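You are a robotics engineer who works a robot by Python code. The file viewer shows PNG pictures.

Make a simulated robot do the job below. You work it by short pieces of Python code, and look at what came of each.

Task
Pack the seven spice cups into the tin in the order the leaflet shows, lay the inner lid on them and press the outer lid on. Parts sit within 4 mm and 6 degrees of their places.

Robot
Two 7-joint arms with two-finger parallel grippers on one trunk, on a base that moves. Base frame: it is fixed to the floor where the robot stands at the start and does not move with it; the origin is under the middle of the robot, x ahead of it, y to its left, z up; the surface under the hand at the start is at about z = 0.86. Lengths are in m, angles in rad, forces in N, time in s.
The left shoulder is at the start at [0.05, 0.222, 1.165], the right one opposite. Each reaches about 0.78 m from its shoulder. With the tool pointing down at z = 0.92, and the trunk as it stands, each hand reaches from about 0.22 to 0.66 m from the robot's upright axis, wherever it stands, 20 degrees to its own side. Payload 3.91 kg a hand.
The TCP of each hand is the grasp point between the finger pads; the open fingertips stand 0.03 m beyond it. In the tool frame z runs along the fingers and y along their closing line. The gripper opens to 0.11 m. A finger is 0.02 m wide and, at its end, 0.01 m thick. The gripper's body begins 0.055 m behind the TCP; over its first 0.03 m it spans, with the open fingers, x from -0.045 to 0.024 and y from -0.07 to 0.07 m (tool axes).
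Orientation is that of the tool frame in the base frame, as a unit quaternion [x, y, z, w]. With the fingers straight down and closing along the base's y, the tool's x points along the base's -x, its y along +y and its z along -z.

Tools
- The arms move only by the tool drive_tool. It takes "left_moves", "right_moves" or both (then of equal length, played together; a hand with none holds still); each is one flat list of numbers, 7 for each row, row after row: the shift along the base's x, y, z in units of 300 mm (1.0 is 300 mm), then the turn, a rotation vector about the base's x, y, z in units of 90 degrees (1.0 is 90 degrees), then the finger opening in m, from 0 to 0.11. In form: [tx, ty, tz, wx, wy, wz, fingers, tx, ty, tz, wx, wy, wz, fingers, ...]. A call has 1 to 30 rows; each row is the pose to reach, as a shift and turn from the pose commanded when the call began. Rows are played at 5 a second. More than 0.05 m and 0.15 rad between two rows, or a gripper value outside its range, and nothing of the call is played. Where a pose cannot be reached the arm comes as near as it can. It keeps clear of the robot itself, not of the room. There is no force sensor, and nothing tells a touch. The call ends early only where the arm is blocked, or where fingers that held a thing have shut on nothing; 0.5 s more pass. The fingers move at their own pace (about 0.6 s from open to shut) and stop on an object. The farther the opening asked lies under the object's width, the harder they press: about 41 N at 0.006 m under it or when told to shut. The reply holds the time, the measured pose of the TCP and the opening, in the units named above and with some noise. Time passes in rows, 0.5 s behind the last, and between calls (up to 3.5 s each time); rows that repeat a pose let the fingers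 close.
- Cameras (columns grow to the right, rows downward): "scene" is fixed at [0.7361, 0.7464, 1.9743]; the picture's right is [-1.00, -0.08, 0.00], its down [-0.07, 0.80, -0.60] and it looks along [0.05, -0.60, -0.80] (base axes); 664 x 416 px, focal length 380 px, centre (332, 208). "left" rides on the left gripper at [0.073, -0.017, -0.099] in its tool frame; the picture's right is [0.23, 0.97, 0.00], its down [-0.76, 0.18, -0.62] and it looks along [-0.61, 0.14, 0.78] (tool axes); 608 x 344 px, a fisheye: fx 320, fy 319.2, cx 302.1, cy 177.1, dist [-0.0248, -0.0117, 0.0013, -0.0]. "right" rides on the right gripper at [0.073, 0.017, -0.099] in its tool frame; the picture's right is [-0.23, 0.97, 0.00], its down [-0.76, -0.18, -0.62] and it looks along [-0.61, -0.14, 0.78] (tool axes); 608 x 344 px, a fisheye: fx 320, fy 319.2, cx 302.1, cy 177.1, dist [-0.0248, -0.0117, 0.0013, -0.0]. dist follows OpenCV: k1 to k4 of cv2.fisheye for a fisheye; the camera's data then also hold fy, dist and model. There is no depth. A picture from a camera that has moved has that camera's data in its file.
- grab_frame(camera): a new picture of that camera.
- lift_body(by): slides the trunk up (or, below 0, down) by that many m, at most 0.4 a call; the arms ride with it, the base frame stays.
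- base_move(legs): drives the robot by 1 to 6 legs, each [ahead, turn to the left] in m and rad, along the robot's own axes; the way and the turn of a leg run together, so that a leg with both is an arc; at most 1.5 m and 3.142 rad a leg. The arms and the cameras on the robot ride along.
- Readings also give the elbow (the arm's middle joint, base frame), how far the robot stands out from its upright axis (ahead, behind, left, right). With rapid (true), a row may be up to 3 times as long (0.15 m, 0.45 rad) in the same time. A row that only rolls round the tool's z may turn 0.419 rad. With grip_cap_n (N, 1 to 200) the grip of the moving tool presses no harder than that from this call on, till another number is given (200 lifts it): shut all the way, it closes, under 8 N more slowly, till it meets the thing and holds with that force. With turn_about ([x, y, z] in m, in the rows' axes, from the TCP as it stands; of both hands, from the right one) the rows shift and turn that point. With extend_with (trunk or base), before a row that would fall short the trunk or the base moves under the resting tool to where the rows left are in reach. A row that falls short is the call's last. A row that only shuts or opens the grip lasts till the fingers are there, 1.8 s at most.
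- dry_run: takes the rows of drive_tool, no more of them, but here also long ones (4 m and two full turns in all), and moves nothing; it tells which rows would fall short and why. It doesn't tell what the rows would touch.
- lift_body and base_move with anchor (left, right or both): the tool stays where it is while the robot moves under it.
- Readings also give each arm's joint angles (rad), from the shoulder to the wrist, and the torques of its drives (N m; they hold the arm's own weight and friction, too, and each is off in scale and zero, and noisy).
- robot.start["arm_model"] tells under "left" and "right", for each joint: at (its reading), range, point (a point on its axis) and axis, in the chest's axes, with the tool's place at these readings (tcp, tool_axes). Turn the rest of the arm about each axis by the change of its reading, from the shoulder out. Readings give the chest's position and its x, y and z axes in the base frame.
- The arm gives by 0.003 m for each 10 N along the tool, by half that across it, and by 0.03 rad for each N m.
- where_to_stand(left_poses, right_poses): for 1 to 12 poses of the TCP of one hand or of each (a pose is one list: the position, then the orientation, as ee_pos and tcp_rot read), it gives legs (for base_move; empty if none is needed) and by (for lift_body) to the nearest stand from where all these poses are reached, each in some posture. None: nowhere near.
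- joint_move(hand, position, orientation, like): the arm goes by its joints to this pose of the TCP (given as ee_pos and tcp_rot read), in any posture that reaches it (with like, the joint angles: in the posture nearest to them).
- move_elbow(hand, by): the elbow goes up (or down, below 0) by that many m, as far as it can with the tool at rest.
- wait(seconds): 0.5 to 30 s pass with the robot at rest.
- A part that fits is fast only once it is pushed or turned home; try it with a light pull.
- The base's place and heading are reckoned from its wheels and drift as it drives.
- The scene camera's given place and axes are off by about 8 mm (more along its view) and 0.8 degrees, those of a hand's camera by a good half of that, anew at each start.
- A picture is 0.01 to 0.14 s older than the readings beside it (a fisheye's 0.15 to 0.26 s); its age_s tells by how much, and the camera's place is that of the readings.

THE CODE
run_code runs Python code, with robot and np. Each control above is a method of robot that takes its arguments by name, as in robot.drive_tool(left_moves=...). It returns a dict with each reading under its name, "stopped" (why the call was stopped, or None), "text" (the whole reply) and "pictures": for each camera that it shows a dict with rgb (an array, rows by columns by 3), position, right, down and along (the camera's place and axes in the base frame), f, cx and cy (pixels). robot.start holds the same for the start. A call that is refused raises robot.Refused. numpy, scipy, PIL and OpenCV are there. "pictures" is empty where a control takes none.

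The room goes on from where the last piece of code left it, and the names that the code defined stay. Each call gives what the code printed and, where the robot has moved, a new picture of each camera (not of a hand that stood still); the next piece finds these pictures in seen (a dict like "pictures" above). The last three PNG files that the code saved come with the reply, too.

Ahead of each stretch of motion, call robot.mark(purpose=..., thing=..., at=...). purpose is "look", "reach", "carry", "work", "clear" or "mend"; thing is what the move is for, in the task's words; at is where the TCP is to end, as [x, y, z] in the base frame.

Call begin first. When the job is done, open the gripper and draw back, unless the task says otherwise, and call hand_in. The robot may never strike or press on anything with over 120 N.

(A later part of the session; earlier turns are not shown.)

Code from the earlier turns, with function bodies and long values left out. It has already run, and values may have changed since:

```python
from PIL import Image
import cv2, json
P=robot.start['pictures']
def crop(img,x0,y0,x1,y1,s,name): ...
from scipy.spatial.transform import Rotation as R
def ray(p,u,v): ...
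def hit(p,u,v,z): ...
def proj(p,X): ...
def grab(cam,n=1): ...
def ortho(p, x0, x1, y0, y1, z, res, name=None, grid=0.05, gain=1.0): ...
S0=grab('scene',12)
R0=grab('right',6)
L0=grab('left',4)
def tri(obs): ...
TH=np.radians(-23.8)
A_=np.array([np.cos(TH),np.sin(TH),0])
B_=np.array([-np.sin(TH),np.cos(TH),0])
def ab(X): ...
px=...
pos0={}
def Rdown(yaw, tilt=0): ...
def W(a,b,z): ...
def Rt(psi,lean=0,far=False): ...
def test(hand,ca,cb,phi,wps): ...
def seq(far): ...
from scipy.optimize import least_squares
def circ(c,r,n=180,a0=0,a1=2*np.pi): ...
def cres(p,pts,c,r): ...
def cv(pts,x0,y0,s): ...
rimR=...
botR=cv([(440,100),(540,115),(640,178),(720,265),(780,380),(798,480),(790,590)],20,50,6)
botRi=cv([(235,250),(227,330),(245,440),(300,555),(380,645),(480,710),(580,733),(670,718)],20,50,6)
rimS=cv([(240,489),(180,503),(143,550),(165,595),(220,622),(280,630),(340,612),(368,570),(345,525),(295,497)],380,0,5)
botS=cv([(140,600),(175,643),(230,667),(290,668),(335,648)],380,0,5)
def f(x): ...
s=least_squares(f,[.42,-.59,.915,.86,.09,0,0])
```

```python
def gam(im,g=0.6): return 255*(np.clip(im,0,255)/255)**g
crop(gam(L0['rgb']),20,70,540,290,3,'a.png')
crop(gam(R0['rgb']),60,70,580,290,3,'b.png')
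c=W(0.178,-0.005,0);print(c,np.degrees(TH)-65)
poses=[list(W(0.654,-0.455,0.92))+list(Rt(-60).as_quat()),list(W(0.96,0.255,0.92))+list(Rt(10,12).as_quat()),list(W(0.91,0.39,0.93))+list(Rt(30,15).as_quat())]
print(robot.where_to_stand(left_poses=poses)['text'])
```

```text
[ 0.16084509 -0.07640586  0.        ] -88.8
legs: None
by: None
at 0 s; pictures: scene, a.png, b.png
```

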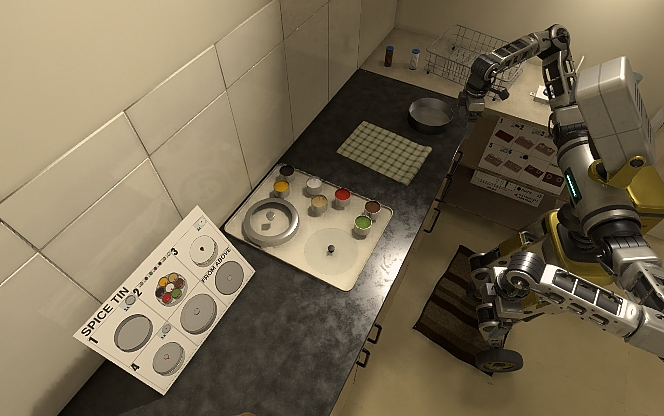

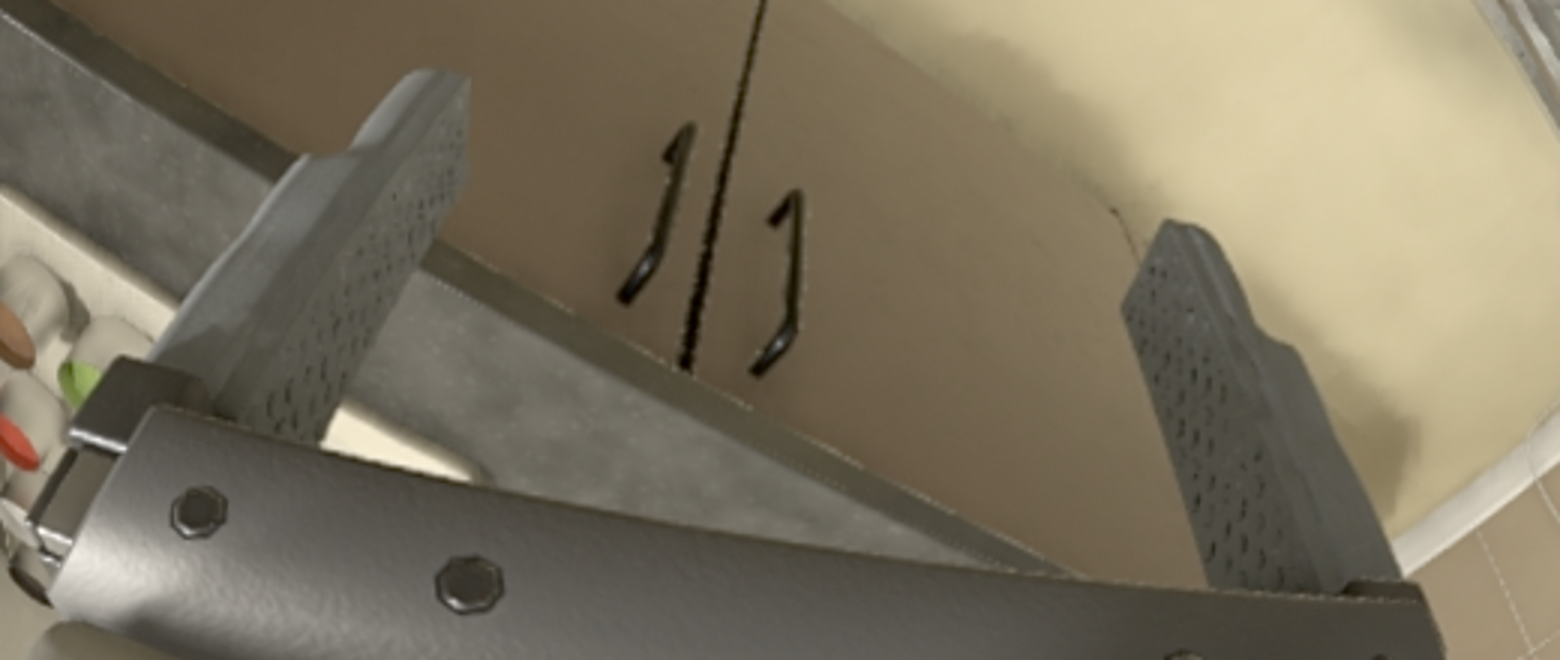

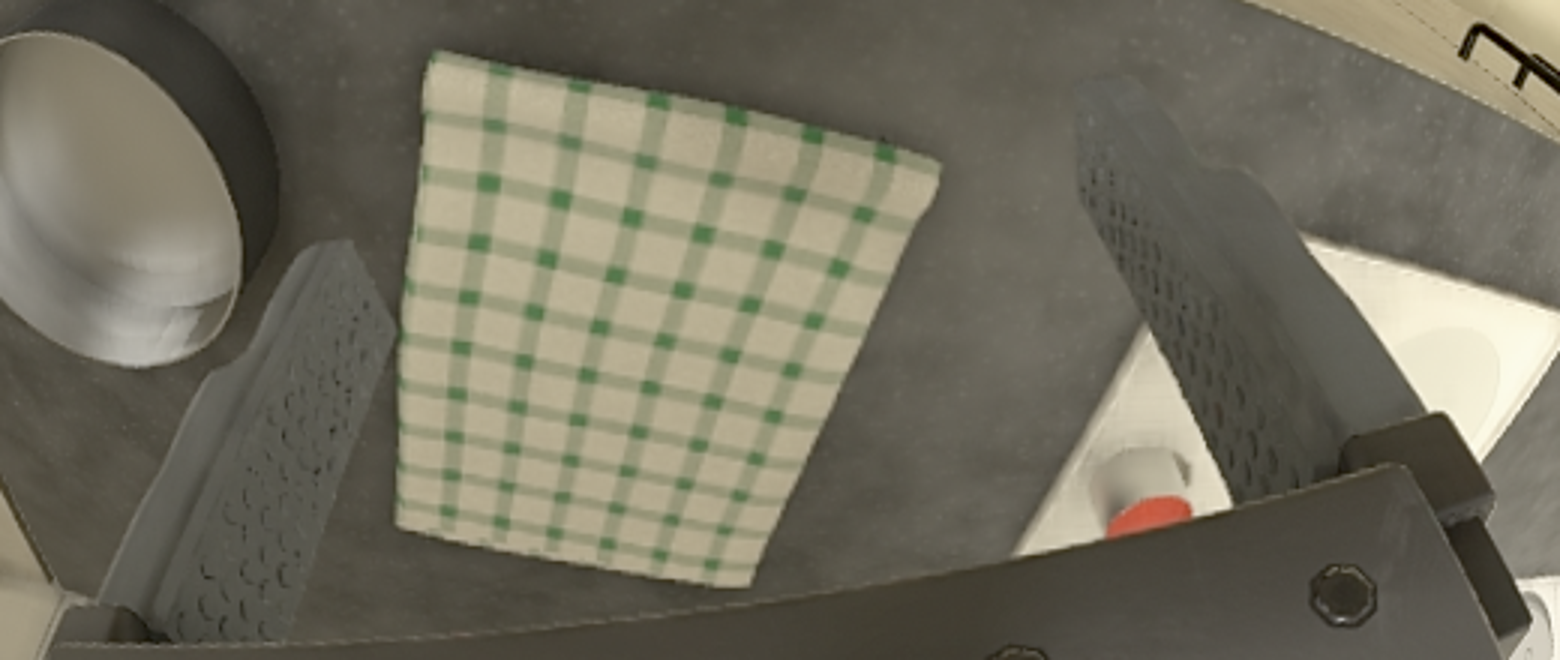

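```python
def totool(p,pos,q):
    r=R.from_quat(q).inv();t=dict(p)
    t['position']=r.apply(p['position']-np.array(pos))
    for k in('right','down','along'): t[k]=r.apply(p[k])
    return t
Lt=totool(P['left'],robot.start['left_ee_pos'],robot.start['left_tcp_rot'])
print({k:np.round(Lt[k],4) for k in('position','right','down','along')})
def hitp(p,u,v,ax,val):
    d=ray(p,u,v);o=p['position'];return o+d*((val-o[ax])/d[...,ax])[...,None]
for pts in([(470,76),(430,69),(405,78),(350,148),(302,155),(220,270),(153,357)],[(1168,220),(1197,225),(1215,240),(1260,330),(1297,347),(1360,480),(1401,580)]):
    q=cv(pts,20,70,3);print(np.round(hitp(Lt,q[:,0],q[:,1],0,0.01),4))
q=cv([(470,76),(467,180)],20,70,3);print(hitp(Lt,q[:,0],q[:,1],1,-0.055))
q=cv([(1168,220),(1121,308)],20,70,3);print(hitp(Lt,q[:,0],q[:,1],1,0.055))
print((proj(Lt,[[.01,-.055,.03],[-.01,-.055,.03],[.01,.055,.03],[-.01,.055,.03]])+.5-[20,70])*3)
r=robot.grab_frame(camera='left');print(r.keys(), r['text'])
for i in range(4):
    r=robot.grab_frame(camera='left');print(r['pictures']['left']['position'],r['pictures']['left']['along'])
```

```text
{'position': array([ 0.0743, -0.0159, -0.0985]), 'right': array([0.2252, 0.9744, 0.0016]), 'down': array([-0.7623,  0.1772, -0.6224]), 'along': array([-0.6068,  0.1389,  0.7826])}
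[[ 0.01   -0.059   0.0273]
 [ 0.01   -0.0659  0.0277]
 [ 0.01   -0.0684  0.0236]
 [ 0.01   -0.0675  0.0021]
 [ 0.01   -0.0732 -0.0013]
 [ 0.01   -0.0715 -0.0263]
 [ 0.01   -0.0719 -0.0411]]
[[ 0.01    0.0509  0.0255]
 [ 0.01    0.0566  0.0263]
 [ 0.01    0.0588  0.0228]
 [ 0.01    0.0586 -0.0002]
 [ 0.01    0.0644 -0.0024]
 [ 0.01    0.064  -0.0283]
 [ 0.01    0.0635 -0.0442]]
[[ 0.01597632 -0.055       0.0155871 ]
 [-0.00067518 -0.055       0.01534781]]
[[ 0.00604666  0.055       0.03315699]
 [-0.01447512  0.055       0.03473103]]
[[ 500.1486896    72.32083956]
 [ 495.50175736  183.17105276]
 [1182.27563873  210.87294135]
 [1136.57368325  304.89688136]]
dict_keys(['stopped', 'text', 'taken', 'pictures']) taken
[0.2978 0.3413 1.2016] [ 0.6081  0.1417 -0.7811]
[0.2978 0.3413 1.2016] [ 0.6081  0.1417 -0.7811]
[0.2978 0.3413 1.2016] [ 0.6081  0.1417 -0.7811]
[0.2978 0.3413 1.2016] [ 0.6081  0.1417 -0.7811]
at 0 s; pictures: none, as the robot has not moved
```

```python
robot.mark(purpose='reach',thing='tan spice cup',at=[0.84,-0.10,0.92])
r=robot.base_move(legs=[[0.087,0.0],[0.116,-1.55]])
print(r['text']); last=r
```

```text
time: 10.4
left_ee_pos: [0.561, -0.3835, 1.1047]
left_tcp_rot: [0.655, 0.756, 0.0, 0.001]
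left_grip_width: 0.11
left_joint angles: [-0.328, 2.037, 0.492, 1.904, 2.025, -1.539, 0.517]
left_joint torques: [7.41, 7.91, 5.92, -2.57, -0.04, -0.03, 0.03]
left_elbow: [0.6503, -0.107, 1.2936]
right_ee_pos: [-0.08, -0.4668, 1.1454]
right_tcp_rot: [0.656, 0.755, 0.0, 0.0]
right_grip_width: 0.1098
right_joint angles: [-0.36, 2.201, 0.651, 1.937, -0.953, 1.539, -2.468]
right_joint torques: [8.06, 4.97, 4.3, -3.64, 0.01, 0.01, -0.02]
right_elbow: [-0.2768, -0.2567, 1.331]
trunk travel left (down, up): [-0.407, 0.076]
robot x, y, heading: [0.1551, -0.064, -1.435]
stands out: [0.419, 0.293, 0.556, 0.53]
chest position: [0.1558, -0.065, 1.1656]
chest axes: [[0.1397, -0.9902, 0.0], [0.9902, 0.1397, 0.0], [0.0, 0.0, 1.0]]
stopped in leg 2: the robot was blocked; the commanded pose is now the measured one
at 10 s; pictures: scene, right, left
```

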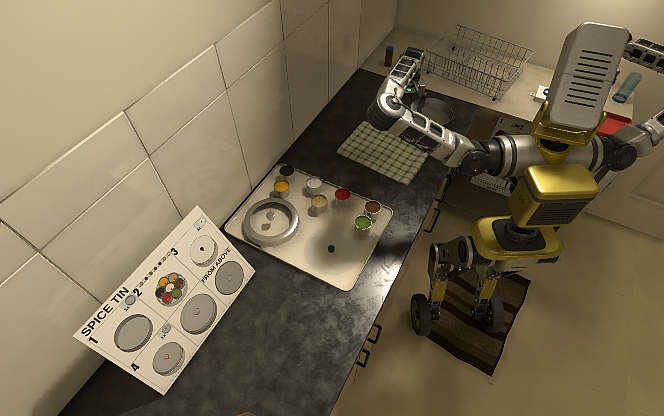

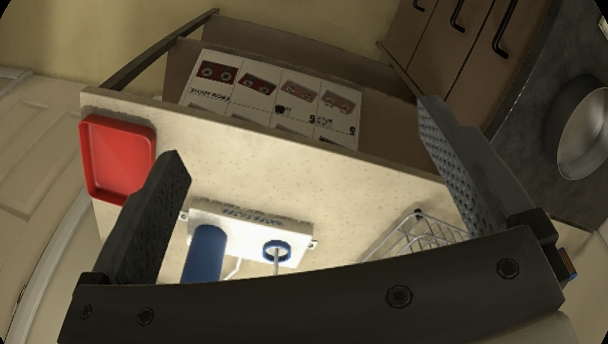

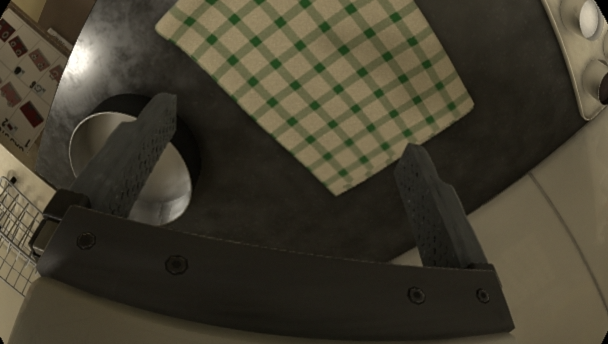

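```python
S1=grab('scene',10);L1=grab('left',6);R1=grab('right',4)
crop(gam(S1['rgb']),340,120,560,390,4,'a.png')
crop(gam(L1['rgb']),50,70,220,240,6,'b.png')
crop(gam(R1['rgb']),360,0,608,230,4,'c.png')
print(L1['position'],seen['left']['position'])
print(totool(L1,last['left_ee_pos'],last['left_tcp_rot'])['position'])
```

```text
[ 0.5349 -0.3132  1.2038] [ 0.5349 -0.3132  1.2038]
[ 0.07315087 -0.01569116 -0.09923128]
at 10 s; pictures: a.png, b.png, c.png
```

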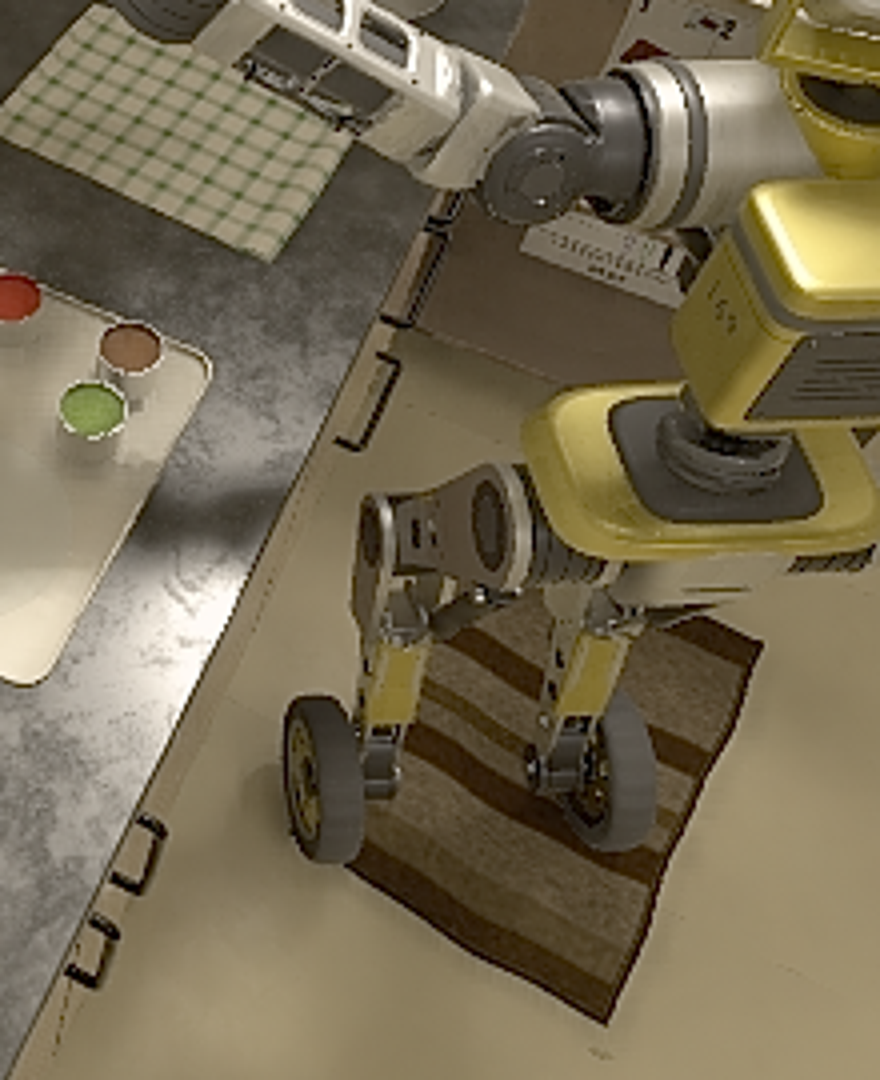

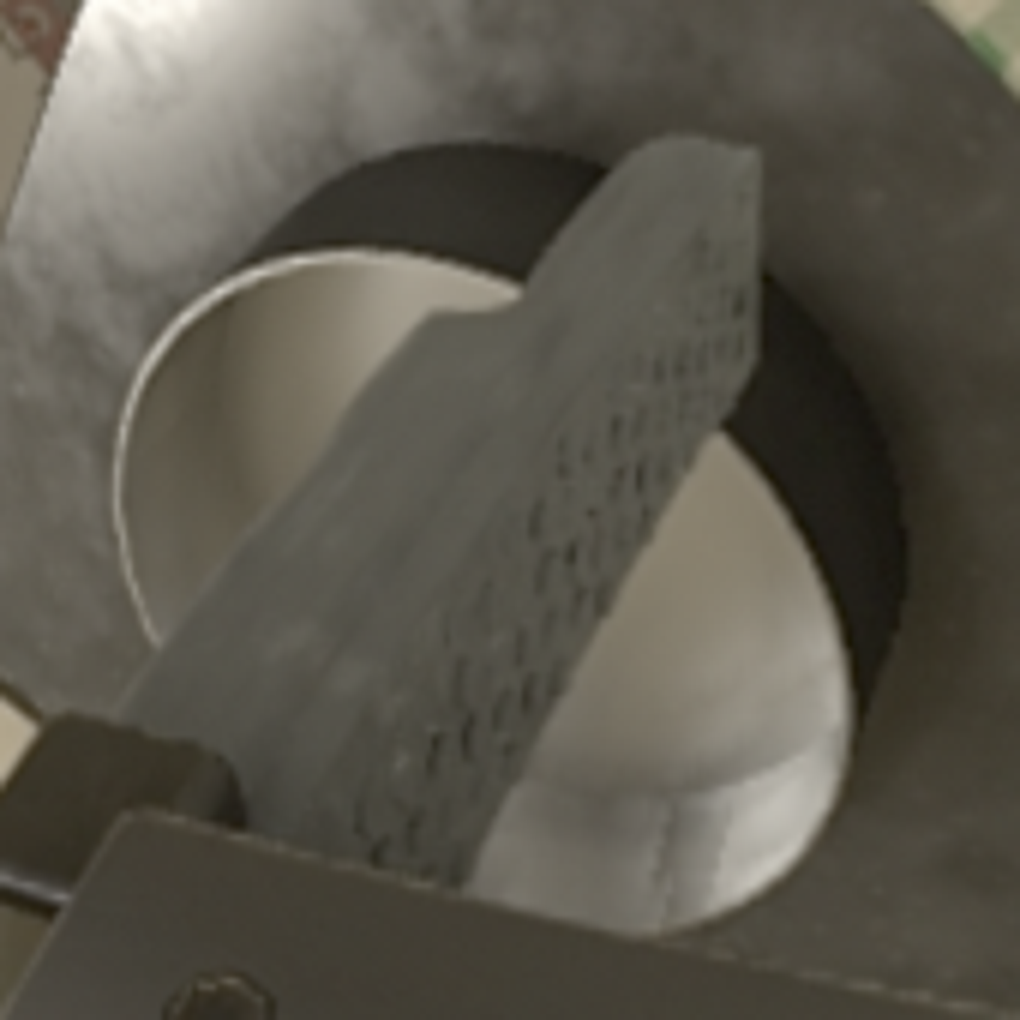

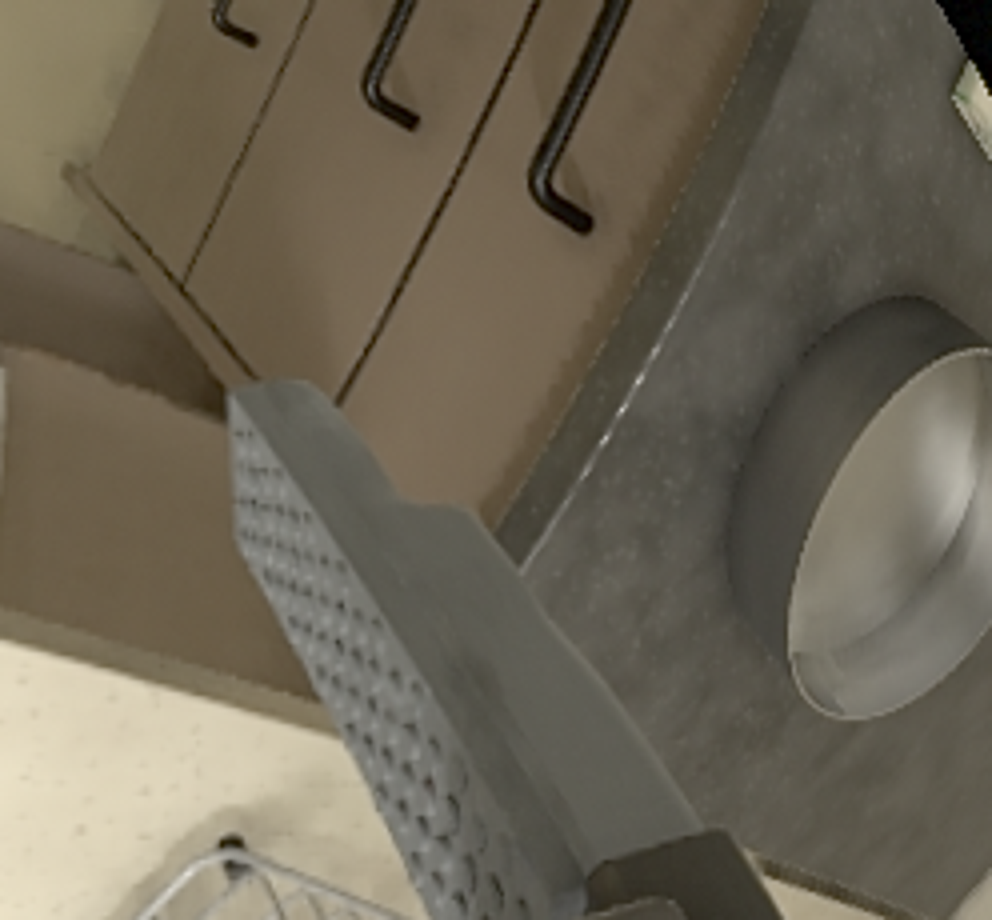

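```python
rimL=cv([(360,254),(250,272),(170,335),(125,430),(120,530),(150,630),(450,267),(510,288),(740,450),(800,535),(840,630),(853,720),(838,810),(780,885),(700,925)],50,70,6)
botL=cv([(290,213),(370,162),(480,141),(590,162),(790,290),(860,375),(900,480),(905,570)],50,70,6)
rimR1=cv([(970,350),(900,385),(840,470),(803,570),(790,650),(805,698),(850,718),(920,692),(980,640)],360,0,4)
def f(x):
    c=np.array([x[0],x[1],x[2]]);c0=np.array([x[0],x[1],x[3]]);r=x[4]
    return np.r_[cres(L1,rimL,c,r-.0005),cres(L1,botL,c0,r),cres(R1,rimR1+x[5:7],c,r),x[5:7]/5,(x[3]-0.86)/0.003]
s=least_squares(f,[.42,-.59,.915,.86,.09,0,0]);print(np.round(s.x,4),np.round(s.fun,1));print(ab(s.x[:3]))
tin=s.x[:3].copy()
cmd={'p':np.array(last['left_ee_pos']),'r':R.from_quat(last['left_tcp_rot']),'g':0.11}
def dry(wps):
    rows=[]
    for p,r in wps: rows+=list((p-cmd['p'])/0.3)+list((r*cmd['r'].inv()).as_rotvec()/(np.pi/2))+[0.07]
    try: return robot.dry_run(left_moves=rows)['text']
    except robot.Refused as e: return 'REF '+str(e)
def dirv(deg): return np.array([np.cos(TH+np.radians(deg)),np.sin(TH+np.radians(deg)),0])
def tcp(X,r,d=0.024): return X-r.apply([0,0,d])
for nm,(al,psi) in {'tan':(-60,-60),'brown':(-120,-140),'brown2':(-120,40),'green':(180,-20),'red':(120,-80),'black':(60,40),'yellow':(0,-20)}.items():
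    X=tin+0.06*dirv(al);X[2]=0.895
    for lean in(0,5,10,15,20):
        r_=Rt(psi,lean)
        t=dry([(W(0.7,-0.2,1.02),Rt((psi-58)/2,lean)),(tcp(X,r_)+[0,0,.08],r_),(tcp(X,r_),r_)])
        if 'every' in t: print(nm,lean);break
    else: print(nm,t)
print(ab(hit(L1,589,20,0.905)))
```

```text
[ 0.4037 -0.6127  0.9122  0.8614  0.0955 -2.8895  1.9715] [ 0.1  0.6 -0.  -0.2  0.1 -0.1 -0.1 -0.4  0.2  0.2 -0.  -0.1  0.5  0.3
  0.  -0.1 -0.2  0.1 -0.2 -0.1  0.6 -0.2 -1.2  0.   1.  -0.2 -1.4 -0.1
  0.7  0.2 -0.6  0.  -0.6  0.4  0.5]
[ 0.617 -0.398  0.912]
tan left hand would fall short: row 2, 3 (row 2: joint 1, 2 at its end (1 is at the shoulder); short by 0.062 m and 0.0 rad; another posture of the arm reaches the last pose; with extend_with the robot looks for a place from which the rows are in reach)
brown left hand would fall short: row 2, 3 (row 2: joint 1, 2 at its end (1 is at the shoulder); short by 0.075 m and 0.209 rad; another posture of the arm reaches the last pose; with extend_with the robot looks for a place from which the rows are in reach)
brown2 left hand would fall short: row 2, 3 (row 2: joint 1, 2 at its end (1 is at the shoulder); short by 0.162 m and 0.489 rad; no clear posture reaches the last pose from here; it does with the base 0.1 m ahead and 0.0 to the left; it does with the tool turned by [-0.471, -0.14, -0.175] rad about the base axes; with extend_with the robot looks for a place from which the rows are in reach)
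green left hand would fall short: row 2, 3 (row 2: joint 1, 2 at its end (1 is at the shoulder); short by 0.075 m and 0.105 rad; another posture of the arm reaches the last pose; with extend_with the robot looks for a place from which the rows are in reach)
red 20
black left hand would fall short: row 2, 3 (row 2: joint 1, 2 at its end (1 is at the shoulder); short by 0.056 m and 0.279 rad; another posture of the arm reaches the last pose; with extend_with the robot looks for a place from which the rows are in reach)
yellow left hand would fall short: row 2, 3 (row 2: joint 1, 2 at its end (1 is at the shoulder); short by 0.044 m and 0.07 rad; another posture of the arm reaches the last pose; with extend_with the robot looks for a place from which the rows are in reach)
[0.86  0.193 0.905]
at 10 s; pictures: scene
```

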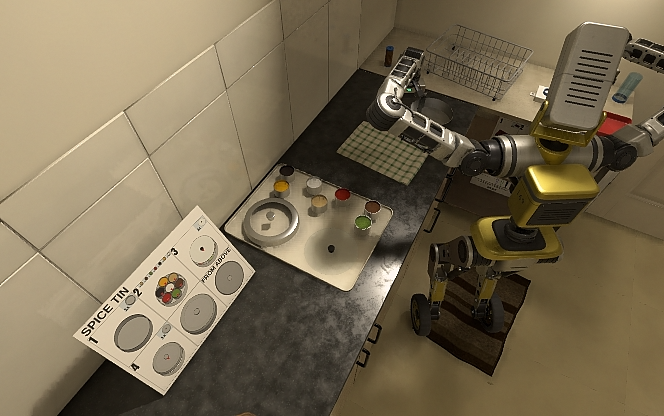

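```python
cups={k:pos0[k]+W(-0.006,-0.018,0) for k in pos0}
for nm,(al,psi,psp) in {'tan':(-60,-60,0),'tan2':(-60,-60,-25),'brown':(-120,-140,-50),'green':(180,-20,0),'red':(120,-80,0),'black':(60,40,40),'yellow':(0,-20,15),'white':(None,-60,0)}.items():
    X=tin+(0.06*dirv(al) if al is not None else 0);X[2]=0.895
    C=cups[nm.rstrip('2')].copy();C[2]=0.895
    for lean in(0,5,10,15,20):
        r_=Rt(psi,lean);rp=Rt(psp,lean)
        t=dry([(tcp(C,rp)+[0,0,.08],rp),(tcp(C,rp),rp),(tcp(C,rp)+[0,0,.08],rp),(W(0.82,-0.15,1.01),Rt((psi+psp)/2,lean)),(tcp(X,r_)+[0,0,.08],r_),(tcp(X,r_),r_)])
        print(nm,lean,t[:150])
        if 'every' in t: break
```

```text
tan 0 left hand would fall short: row 6 (row 6: the arm is stretched; short by 0.059 m and 0.0 rad; no clear posture reaches the last pose from here; it doe
tan 5 every row is in reach
tan2 0 left hand would fall short: row 6 (row 6: the arm is stretched; short by 0.059 m and 0.0 rad; no clear posture reaches the last pose from here; it doe
tan2 5 every row is in reach
brown 0 left hand would fall short: row 5, 6 (row 5: joint 1, 2 at its end (1 is at the shoulder); short by 0.154 m and 0.314 rad; another posture of the arm 
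brown 5 left hand would fall short: row 5, 6 (row 5: joint 1, 2 at its end (1 is at the shoulder); short by 0.135 m and 0.279 rad; another posture of the arm 
brown 10 left hand would fall short: row 5, 6 (row 5: joint 1, 2 at its end (1 is at the shoulder); short by 0.118 m and 0.244 rad; another posture of the arm 
brown 15 left hand would fall short: row 5, 6 (row 5: joint 1, 2 at its end (1 is at the shoulder); short by 0.104 m and 0.209 rad; another posture of the arm 
brown 20 left hand would fall short: row 5, 6 (row 5: joint 1, 2 at its end (1 is at the shoulder); short by 0.092 m and 0.192 rad; another posture of the arm 
green 0 left hand would fall short: row 1, 2, 3 (row 1: joint 2, 6 at its end (1 is at the shoulder); short by 0.053 m and 0.122 rad; another posture of the a
green 5 left hand would fall short: row 5, 6 (row 5: joint 1, 2 at its end (1 is at the shoulder); short by 0.091 m and 0.035 rad; another posture of the arm 
green 10 left hand would fall short: row 5, 6 (row 5: joint 1, 2 at its end (1 is at the shoulder); short by 0.09 m and 0.035 rad; another posture of the arm r
green 15 left hand would fall short: row 5, 6 (row 5: joint 1, 2 at its end (1 is at the shoulder); short by 0.089 m and 0.035 rad; another posture of the arm 
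green 20 left hand would fall short: row 5, 6 (row 5: joint 1, 2 at its end (1 is at the shoulder); short by 0.09 m and 0.035 rad; another posture of the arm r
red 0 every row is in reach
black 0 left hand would fall short: row 1, 2, 3, 5, 6 (row 1: joint 1 at its end (1 is at the shoulder); short by 0.029 m and 0.105 rad; another posture of th
black 5 left hand would fall short: row 1, 2, 3, 5, 6 (row 1: joint 1 at its end (1 is at the shoulder); short by 0.01 m and 0.035 rad; another posture of the
black 10 every row is in reach
yellow 0 left hand would fall short: row 1, 2, 3, 5, 6 (row 1: joint 1 at its end (1 is at the shoulder); short by 0.023 m and 0.052 rad; another posture of th
yellow 5 left hand would fall short: row 2, 5, 6 (row 2: joint 1 at its end (1 is at the shoulder); short by 0.02 m and 0.0 rad; another posture of the arm rea
yellow 10 every row is in reach
white 0 every row is in reach
at 10 s; pictures: scene
```

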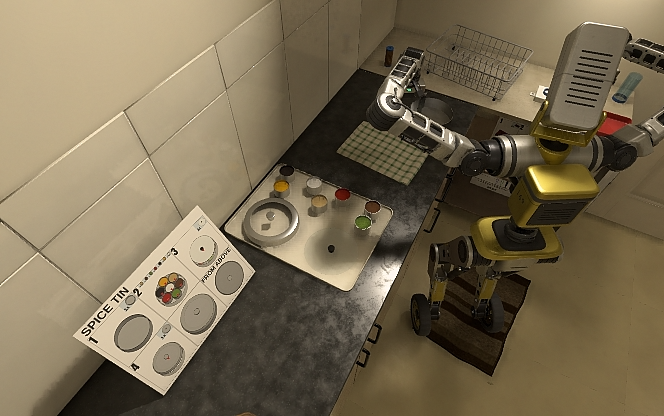

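```python
AM=robot.start['arm_model']['left']
AX=np.array(AM['axis']);AX/=np.linalg.norm(AX,axis=1,keepdims=True);PT=np.array(AM['point']);Q0=np.array(AM['at']);LIM=np.array(AM['range'])
def rod(a,t):
    K=np.array([[0,-a[2],a[1]],[a[2],0,-a[0]],[-a[1],a[0],0]]);return np.eye(3)+np.sin(t)*K+(1-np.cos(t))*K@K
def fk(q,rd=None):
    rd=rd or last
    Rm=np.array(rd['chest axes']).T;t=np.array(rd['chest position']);pts=[];axs=[]
    for i in range(7):
        pts.append(Rm@PT[i]+t);axs.append(Rm@AX[i])
        Ri=rod(AX[i],q[i]-Q0[i]);t=t+Rm@(PT[i]-Ri@PT[i]);Rm=Rm@Ri
    return Rm@np.array(AM['tcp'])+t,Rm@np.array(AM['tool_axes']).T,np.array(pts),np.array(axs)
p,Rm,pts,_=fk(last['left_joint angles']);print(p,R.from_matrix(Rm).as_quat(),pts[3])
def ik(p,r,q,it=60):
    q=np.array(q,float);Rt_=r.as_matrix()
    for _ in range(it):
        pp,Rm,pts,axs=fk(q);e=np.r_[p-pp,0.3*R.from_matrix(Rt_@Rm.T).as_rotvec()]
        if np.linalg.norm(e)<2e-4: return q,True
        J=np.r_[np.cross(axs,pp-pts).T,0.3*axs.T]
        dq=J.T@np.linalg.solve(J@J.T+1e-4*np.eye(6),e);dq*=min(1,0.4/np.abs(dq).max())
        q=np.clip(q+dq,LIM[:,0]+.02,LIM[:,1]-.02)
    return q,False
rng=np.random.default_rng(0)
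def sols(p,r,n=60):
    out=[]
    for _ in range(n):
        q0=rng.uniform(LIM[:,0],LIM[:,1]);q0[5]=-abs(q0[5])
        q,ok=ik(p,r,q0)
        if ok and q[5]<0: out.append(np.r_[q,fk(q)[2][3][2]])
    out=np.array(out);return out[np.argsort(out[:,0])] if len(out) else out
np.set_printoptions(suppress=True,linewidth=160,precision=4)
for nm,psi in[('tan',0),('brown',-50),('green',0)]:
    C=cups[nm].copy();C[2]=0.92;print(nm);print(np.round(sols(C,Rt(psi,5),50),2))
C=tin.copy();C[2]=.92;print('tin');print(np.round(sols(C,Rt(-60,5),50),2))
print(robot.dry_run(left_moves=[0,0,0,0,0,0,0.11]).keys())
```

```text
[ 0.56177801 -0.38386913  1.10472421] [ 6.55370172e-01  7.55306840e-01 -5.87240074e-04  1.08171793e-03] [ 0.65059465 -0.10883239  1.29451962]
tan
[[-1.13  0.89  1.32  1.57  1.27 -1.58  0.35  1.09]
 [-0.96  0.86  1.3   1.57  1.15 -1.69  0.31  1.06]
 [-0.83  0.84  1.3   1.57  1.05 -1.77  0.27  1.04]
 [-0.72  0.82  1.3   1.57  0.97 -1.84  0.23  1.02]
 [-0.56  2.29 -1.3   1.57 -2.49 -0.66 -0.88  1.32]
 [-0.54  2.28 -1.3   1.57 -2.52 -0.65 -0.86  1.32]
 [-0.46  0.77  1.31  1.57  0.73 -1.99  0.09  0.98]
 [-0.33  2.25 -1.32  1.57 -2.84 -0.58 -0.64  1.33]
 [-0.33  2.25 -1.32  1.57 -2.84 -0.58 -0.64  1.33]
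 [ 0.2   2.18 -1.41  1.57  2.62 -0.62 -0.04  1.32]
 [ 0.83  0.61  1.57  1.57 -0.84 -1.92 -1.    1.01]
 [ 0.89  0.61  1.58  1.57 -0.9  -1.89 -1.03  1.02]
 [ 0.9   2.15 -1.59  1.57  1.96 -0.93  0.33  1.26]
 [ 1.02  0.62  1.62  1.57 -1.04 -1.79 -1.1   1.04]
 [ 1.05  0.62  1.63  1.57 -1.06 -1.77 -1.11  1.05]
 [ 1.14  2.16 -1.65  1.57  1.79 -1.06  0.37  1.23]
 [ 1.19  2.16 -1.67  1.57  1.76 -1.09  0.38  1.22]
 [ 1.25  2.16 -1.68  1.57  1.73 -1.12  0.39  1.21]
 [ 1.25  0.63  1.68  1.57 -1.23 -1.61 -1.18  1.09]
 [ 1.56  0.67  1.75  1.57 -1.48 -1.36 -1.24  1.16]
 [ 2.03  0.75  1.83  1.57 -1.87 -0.99 -1.19  1.25]
 [ 2.11  0.76  1.83  1.57 -1.94 -0.94 -1.17  1.26]
 [ 2.25  0.79  1.84  1.57 -2.08 -0.84 -1.11  1.28]
 [ 2.45  2.33 -1.85  1.57  0.95 -1.86  0.21  1.02]
 [ 2.5   2.34 -1.84  1.57  0.9  -1.89  0.19  1.01]
 [ 2.52  2.34 -1.84  1.57  0.88 -1.9   0.18  1.  ]
 [ 2.63  2.36 -1.84  1.57  0.78 -1.96  0.12  0.99]
 [ 2.68  2.37 -1.83  1.57  0.73 -1.99  0.09  0.98]]
brown
[[-1.13  0.42  1.33  2.33  1.26 -1.72 -0.23  1.05]
 [-1.13  0.42  1.33  2.33  1.26 -1.72 -0.23  1.05]
 [-1.13  0.42  1.33  2.33  1.26 -1.72 -0.23  1.05]
 [-1.12  0.41  1.33  2.33  1.25 -1.73 -0.24  1.05]
 [-0.84  0.35  1.35  2.33  1.12 -1.99 -0.35  0.98]
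 [-0.84  0.35  1.35  2.33  1.12 -1.99 -0.35  0.98]
 [-0.84  0.35  1.35  2.33  1.12 -1.99 -0.35  0.98]
 [-0.84  0.35  1.35  2.33  1.12 -1.99 -0.35  0.98]
 [-0.84  0.35  1.35  2.33  1.12 -1.99 -0.35  0.98]
 [-0.    2.49 -1.5   2.33 -2.84 -0.15 -1.67  1.39]
 [ 0.1   2.49 -1.52  2.33  2.84 -0.15 -1.09  1.39]
 [ 0.48  2.48 -1.61  2.33  1.89 -0.39 -0.24  1.36]
 [ 1.03  0.28  1.73  2.33 -1.12 -1.99 -2.42  1.02]
 [ 1.78  0.43  1.82  2.33 -1.43 -1.28 -2.63  1.21]
 [ 1.79  0.43  1.82  2.33 -1.44 -1.27 -2.63  1.22]
 [ 1.83  0.44  1.82  2.33 -1.45 -1.23 -2.63  1.23]]
green
[[-1.13  2.45 -1.44  2.21 -1.51 -1.06 -1.91  1.26]
 [-1.13  0.3   1.44  2.21  1.2  -1.74  0.37  1.04]
 [-0.97  0.28  1.47  2.21  1.11 -1.88  0.3   1.01]
 [-0.85  0.27  1.5   2.21  1.03 -1.99  0.24  0.98]
 [-0.85  0.27  1.5   2.21  1.03 -1.99  0.24  0.98]
 [-0.85  0.27  1.5   2.21  1.03 -1.99  0.24  0.98]
 [-0.85  0.27  1.5   2.21  1.03 -1.99  0.24  0.98]
 [-0.31  2.43 -1.64  2.21 -1.92 -0.43 -1.78  1.37]
 [-0.03  2.45 -1.71  2.21 -2.37 -0.24 -1.41  1.38]
 [ 0.1   2.47 -1.74  2.21 -2.84 -0.18 -0.98  1.38]
 [ 0.1   2.47 -1.74  2.21 -2.84 -0.18 -0.98  1.38]
 [ 0.31  2.5  -1.77  2.21  2.51 -0.22 -0.11  1.38]
 [ 0.54  2.54 -1.81  2.21  2.01 -0.37  0.32  1.36]
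 [ 0.89  0.49  1.83  2.21 -1.03 -1.99 -1.63  1.  ]
 [ 0.89  0.49  1.83  2.21 -1.03 -1.99 -1.63  1.  ]
 [ 0.89  0.49  1.83  2.21 -1.03 -1.99 -1.63  1.  ]
 [ 0.89  0.49  1.83  2.21 -1.03 -1.99 -1.63  1.  ]
 [ 0.9   0.49  1.83  2.21 -1.04 -1.98 -1.64  1.  ]
 [ 1.01  0.51  1.83  2.21 -1.1  -1.89 -1.69  1.03]
 [ 1.04  0.52  1.83  2.21 -1.12 -1.87 -1.7   1.04]
 [ 1.99  0.69  1.71  2.21 -1.5  -1.08 -1.91  1.25]
 [ 2.23  0.71  1.65  2.21 -1.58 -0.89 -1.91  1.29]
 [ 2.39  0.72  1.61  2.21 -1.65 -0.76 -1.9   1.32]]
tin
[[ 0.9  -0.11 -0.01  1.13 -0.07 -1.95  0.03  1.  ]
 [ 0.91 -0.06 -0.09  1.13  0.03 -1.95  0.09  1.  ]
 [ 0.91 -0.01 -0.18  1.13  0.14 -1.94  0.15  1.  ]
 [ 0.92  0.   -0.2   1.13  0.17 -1.94  0.16  1.  ]
 [ 0.92 -0.25  0.22  1.13 -0.35 -1.92 -0.12  1.01]
 [ 0.97 -0.38  0.45  1.13 -0.61 -1.85 -0.25  1.02]
 [ 0.97  0.16 -0.47  1.13  0.48 -1.89  0.33  1.01]
 [ 1.    0.21 -0.57  1.13  0.59 -1.86  0.39  1.02]
 [ 1.06  0.29 -0.75  1.13  0.78 -1.79  0.47  1.04]
 [ 1.18  0.38 -1.02  1.13  1.02 -1.67  0.56  1.07]
 [ 1.21  0.39 -1.08  1.13  1.07 -1.65  0.58  1.07]
 [ 1.26  0.42 -1.19  1.13  1.16 -1.6   0.6   1.09]
 [ 1.38  0.45 -1.41  1.13  1.33 -1.49  0.64  1.12]
 [ 1.49  0.45 -1.62  1.13  1.48 -1.39  0.66  1.14]
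 [ 1.51  0.45 -1.66  1.13  1.52 -1.37  0.66  1.15]
 [ 1.65  0.42 -1.93  1.13  1.73 -1.24  0.65  1.18]
 [ 1.75  0.37 -2.14  1.13  1.91 -1.13  0.62  1.21]
 [ 1.77  0.36 -2.17  1.13  1.94 -1.12  0.62  1.21]]
dict_keys(['stopped', 'text', 'every row is in reach', 'pictures'])
at 10 s; pictures: scene
```

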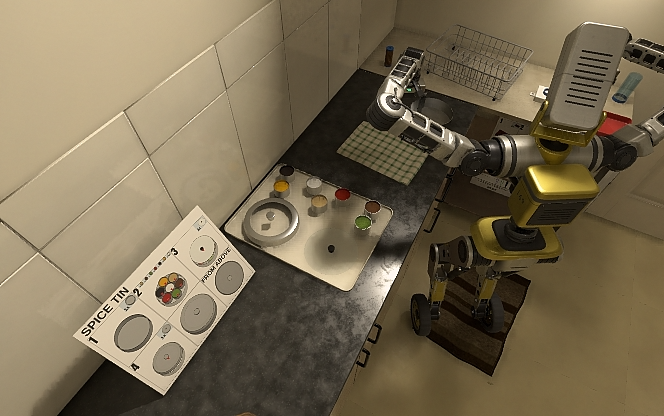

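```python
rp=Rt(0,8);C=cups['tan'].copy();C[2]=0.895
pre=tcp(C,rp)+[0,0,0.11]
q1,ok=ik(pre,rp,[1.1,2.16,-1.65,1.57,1.79,-1.06,0.37]);print(ok,q1,ab(pre))
q0=np.array(last['left_joint angles'])
for t in np.linspace(0,1,9):
    p,Rm,pts,_=fk(q0+(q1-q0)*t);print(ab(p),ab(pts[3]),ab(pts[5]))
for nm,psi in[('brown',-50),('brown',-90),('green',0),('green',-70)]:
  for z in(0.92,1.0):
    C=cups[nm].copy();C[2]=z
    print(nm,psi,z)
    for j1 in(0.2,0.6,1.0,1.4):
        q,ok=ik(C,Rt(psi,0),[j1,2.45,-1.7,2.2,1.8,-0.2-j1*.7,0]);print('  ',ok,np.round(q,2))
```

```text
True [ 1.0739  2.2995 -1.3374  1.6298  1.8377 -1.2785  0.3698] [0.8   0.255 1.029]
[ 0.669 -0.125  1.105] [0.639 0.163 1.295] [ 0.669 -0.124  1.295]
[ 0.703 -0.1    1.109] [0.626 0.179 1.308] [ 0.691 -0.102  1.299]
[ 0.737 -0.066  1.115] [0.61  0.199 1.317] [ 0.715 -0.07   1.304]
[ 0.768 -0.022  1.12 ] [0.593 0.222 1.322] [ 0.737 -0.028  1.308]
[0.793 0.03  1.121] [0.575 0.246 1.322] [0.756 0.021 1.307]
[0.81  0.087 1.115] [0.556 0.271 1.315] [0.771 0.078 1.301]
[0.817 0.147 1.099] [0.537 0.295 1.302] [0.779 0.139 1.285]
[0.814 0.205 1.07 ] [0.518 0.318 1.283] [0.78  0.199 1.257]
[0.8   0.255 1.029] [0.5   0.337 1.257] [0.773 0.255 1.217]
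brown -50 0.92
   True [ 0.37  2.46 -1.52  2.32  1.92 -0.43 -0.2 ]
   True [ 0.62  2.46 -1.59  2.32  1.75 -0.62 -0.1 ]
   True [ 0.94  2.47 -1.67  2.32  1.62 -0.88 -0.05]
   True [ 1.29  2.51 -1.75  2.32  1.5  -1.16 -0.06]
brown -50 1.0
   False [ 1.01  2.55 -1.41  2.34  1.86 -1.15 -0.18]
   False [ 1.12  2.55 -1.42  2.34  1.81 -1.25 -0.15]
   False [ 1.27  2.55 -1.43  2.34  1.75 -1.38 -0.13]
   False [ 1.45  2.55 -1.45  2.34  1.68 -1.53 -0.1 ]
brown -90 0.92
   True [ 0.43  2.46 -1.54  2.32  1.87 -0.48 -0.86]
   True [ 0.7   2.46 -1.61  2.32  1.71 -0.68 -0.78]
   True [ 1.01  2.48 -1.69  2.32  1.59 -0.93 -0.75]
   True [ 1.34  2.52 -1.76  2.32  1.49 -1.21 -0.76]
brown -90 1.0
   False [ 1.08  2.55 -1.41  2.34  1.82 -1.21 -0.86]
   False [ 1.17  2.55 -1.42  2.34  1.79 -1.29 -0.84]
   False [ 1.31  2.55 -1.44  2.34  1.73 -1.41 -0.82]
   False [ 1.49  2.55 -1.46  2.34  1.67 -1.57 -0.8 ]
green 0 0.92
   True [ 0.42  2.49 -1.75  2.16  2.27 -0.41  0.12]
   True [ 0.64  2.53 -1.78  2.16  2.   -0.56  0.32]
   False [ 0.82  2.55 -1.8   2.16  1.85 -0.71  0.42]
   False [ 0.92  2.55 -1.8   2.16  1.78 -0.8   0.45]
green 0 1.0
   False [ 0.3   2.55 -1.65  2.2   2.64 -0.6  -0.21]
   False [ 0.48  2.55 -1.62  2.21  2.38 -0.7   0.02]
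   False [ 0.96  2.55 -1.56  2.21  1.94 -1.08  0.35]
   False [ 1.57  2.55 -1.48  2.2   1.63 -1.64  0.48]
green -70 0.92
   True [ 0.66  2.53 -1.78  2.16  1.98 -0.58 -0.88]
   False [ 0.77  2.55 -1.79  2.16  1.88 -0.67 -0.82]
   False [ 0.86  2.55 -1.8   2.16  1.81 -0.75 -0.79]
   False [ 0.95  2.55 -1.8   2.16  1.76 -0.83 -0.76]
green -70 1.0
   False [ 0.57  2.55 -1.61  2.21  2.27 -0.76 -1.11]
   False [ 0.78  2.55 -1.58  2.21  2.07 -0.92 -0.96]
   False [ 1.25  2.55 -1.52  2.21  1.78 -1.34 -0.78]
   False [ 1.75  2.55 -1.46  2.2   1.55 -1.81 -0.74]
at 10 s; pictures: none, as the robot has not moved
```

```python
robot.mark(purpose='reach',thing='tan spice cup',at=[float(x) for x in pre-[0,0,0.11]])
last=robot.joint_move(hand='left',position=list(pre),orientation=list(rp.as_quat()),like=list(q1))
print(last['text'])
cmd.update(p=pre.copy(),r=rp)
L2=grab('left',6)
crop(gam(L2['rgb'],.8),0,0,608,344,2,'a.png')
print(totool(L2,last['left_ee_pos'],last['left_tcp_rot'])['position'],pre)
```

```text
time: 13.9
left_ee_pos: [0.8336, -0.0891, 1.0281]
left_tcp_rot: [0.205, 0.976, -0.016, 0.069]
left_grip_width: 0.11
left_joint angles: [1.07, 2.302, -1.339, 1.63, 1.843, -1.274, 0.368]
left_joint torques: [-1.35, 6.49, 6.53, -2.17, -0.13, 0.15, -0.01]
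left_elbow: [0.5914, 0.1089, 1.2571]
right_ee_pos: [-0.0801, -0.4668, 1.1454]
right_tcp_rot: [0.656, 0.755, 0.0, 0.0]
right_grip_width: 0.1098
right_joint angles: [-0.36, 2.201, 0.651, 1.937, -0.953, 1.539, -2.468]
right_joint torques: [7.82, 5.06, 4.33, -3.59, 0.03, 0.0, -0.02]
right_elbow: [-0.2768, -0.2567, 1.331]
trunk travel left (down, up): [-0.407, 0.076]
robot x, y, heading: [0.1551, -0.0641, -1.435]
stands out: [0.413, 0.293, 0.715, 0.53]
chest position: [0.1557, -0.065, 1.1656]
chest axes: [[0.1397, -0.9902, 0.0001], [0.9902, 0.1397, 0.0001], [-0.0001, 0.0001, 1.0]]
[ 0.0723 -0.0156 -0.0994] [ 0.8348 -0.0893  1.0288]
at 14 s; pictures: scene, left, a.png
```

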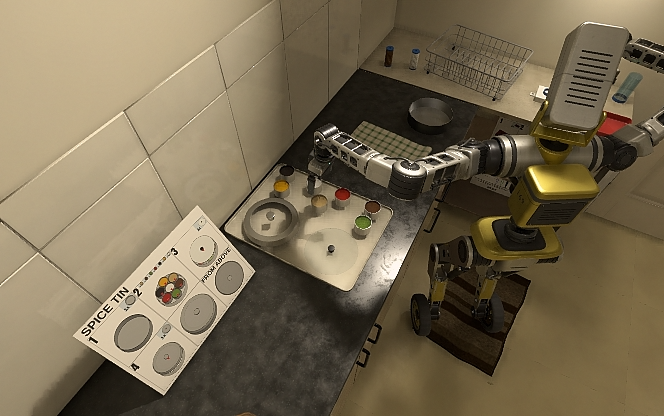

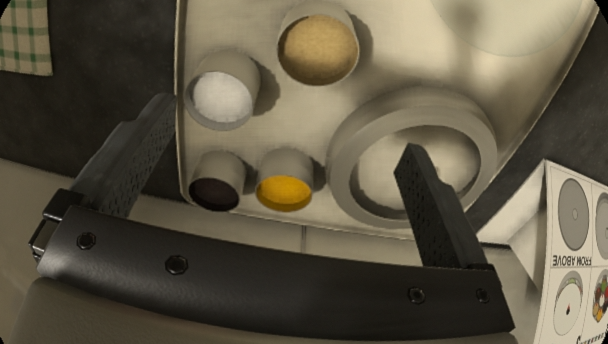

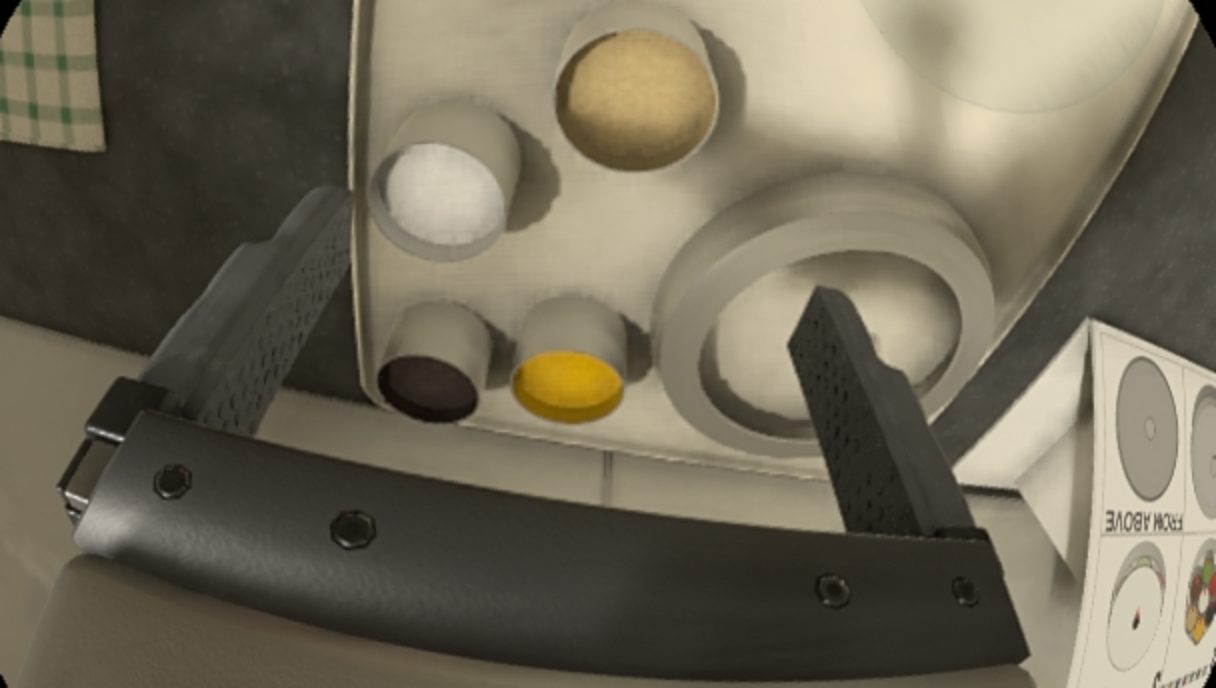

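```python
def enh(im,x0,y0,x1,y1,s,name,lo=1,hi=99.5,g=0.9):
    sub=np.asarray(im,float)[y0:y1,x0:x1];a,b=np.percentile(sub,[lo,hi])
    sub=np.clip((sub-a)/(b-a),0,1)**g*255
    big=cv2.resize(sub.astype(np.float32),None,fx=s,fy=s,interpolation=cv2.INTER_CUBIC)
    big=np.clip(big,0,255).astype(np.uint8)
    if name: Image.fromarray(big).save(name)
    return big
enh(L2['rgb'],175,0,375,140,7,'a.png');enh(L2['rgb'],175,135,335,220,8,'b.png');enh(L2['rgb'],315,75,515,240,6,'c.png');
```

```text
at 14 s; pictures: a.png, b.png, c.png
```

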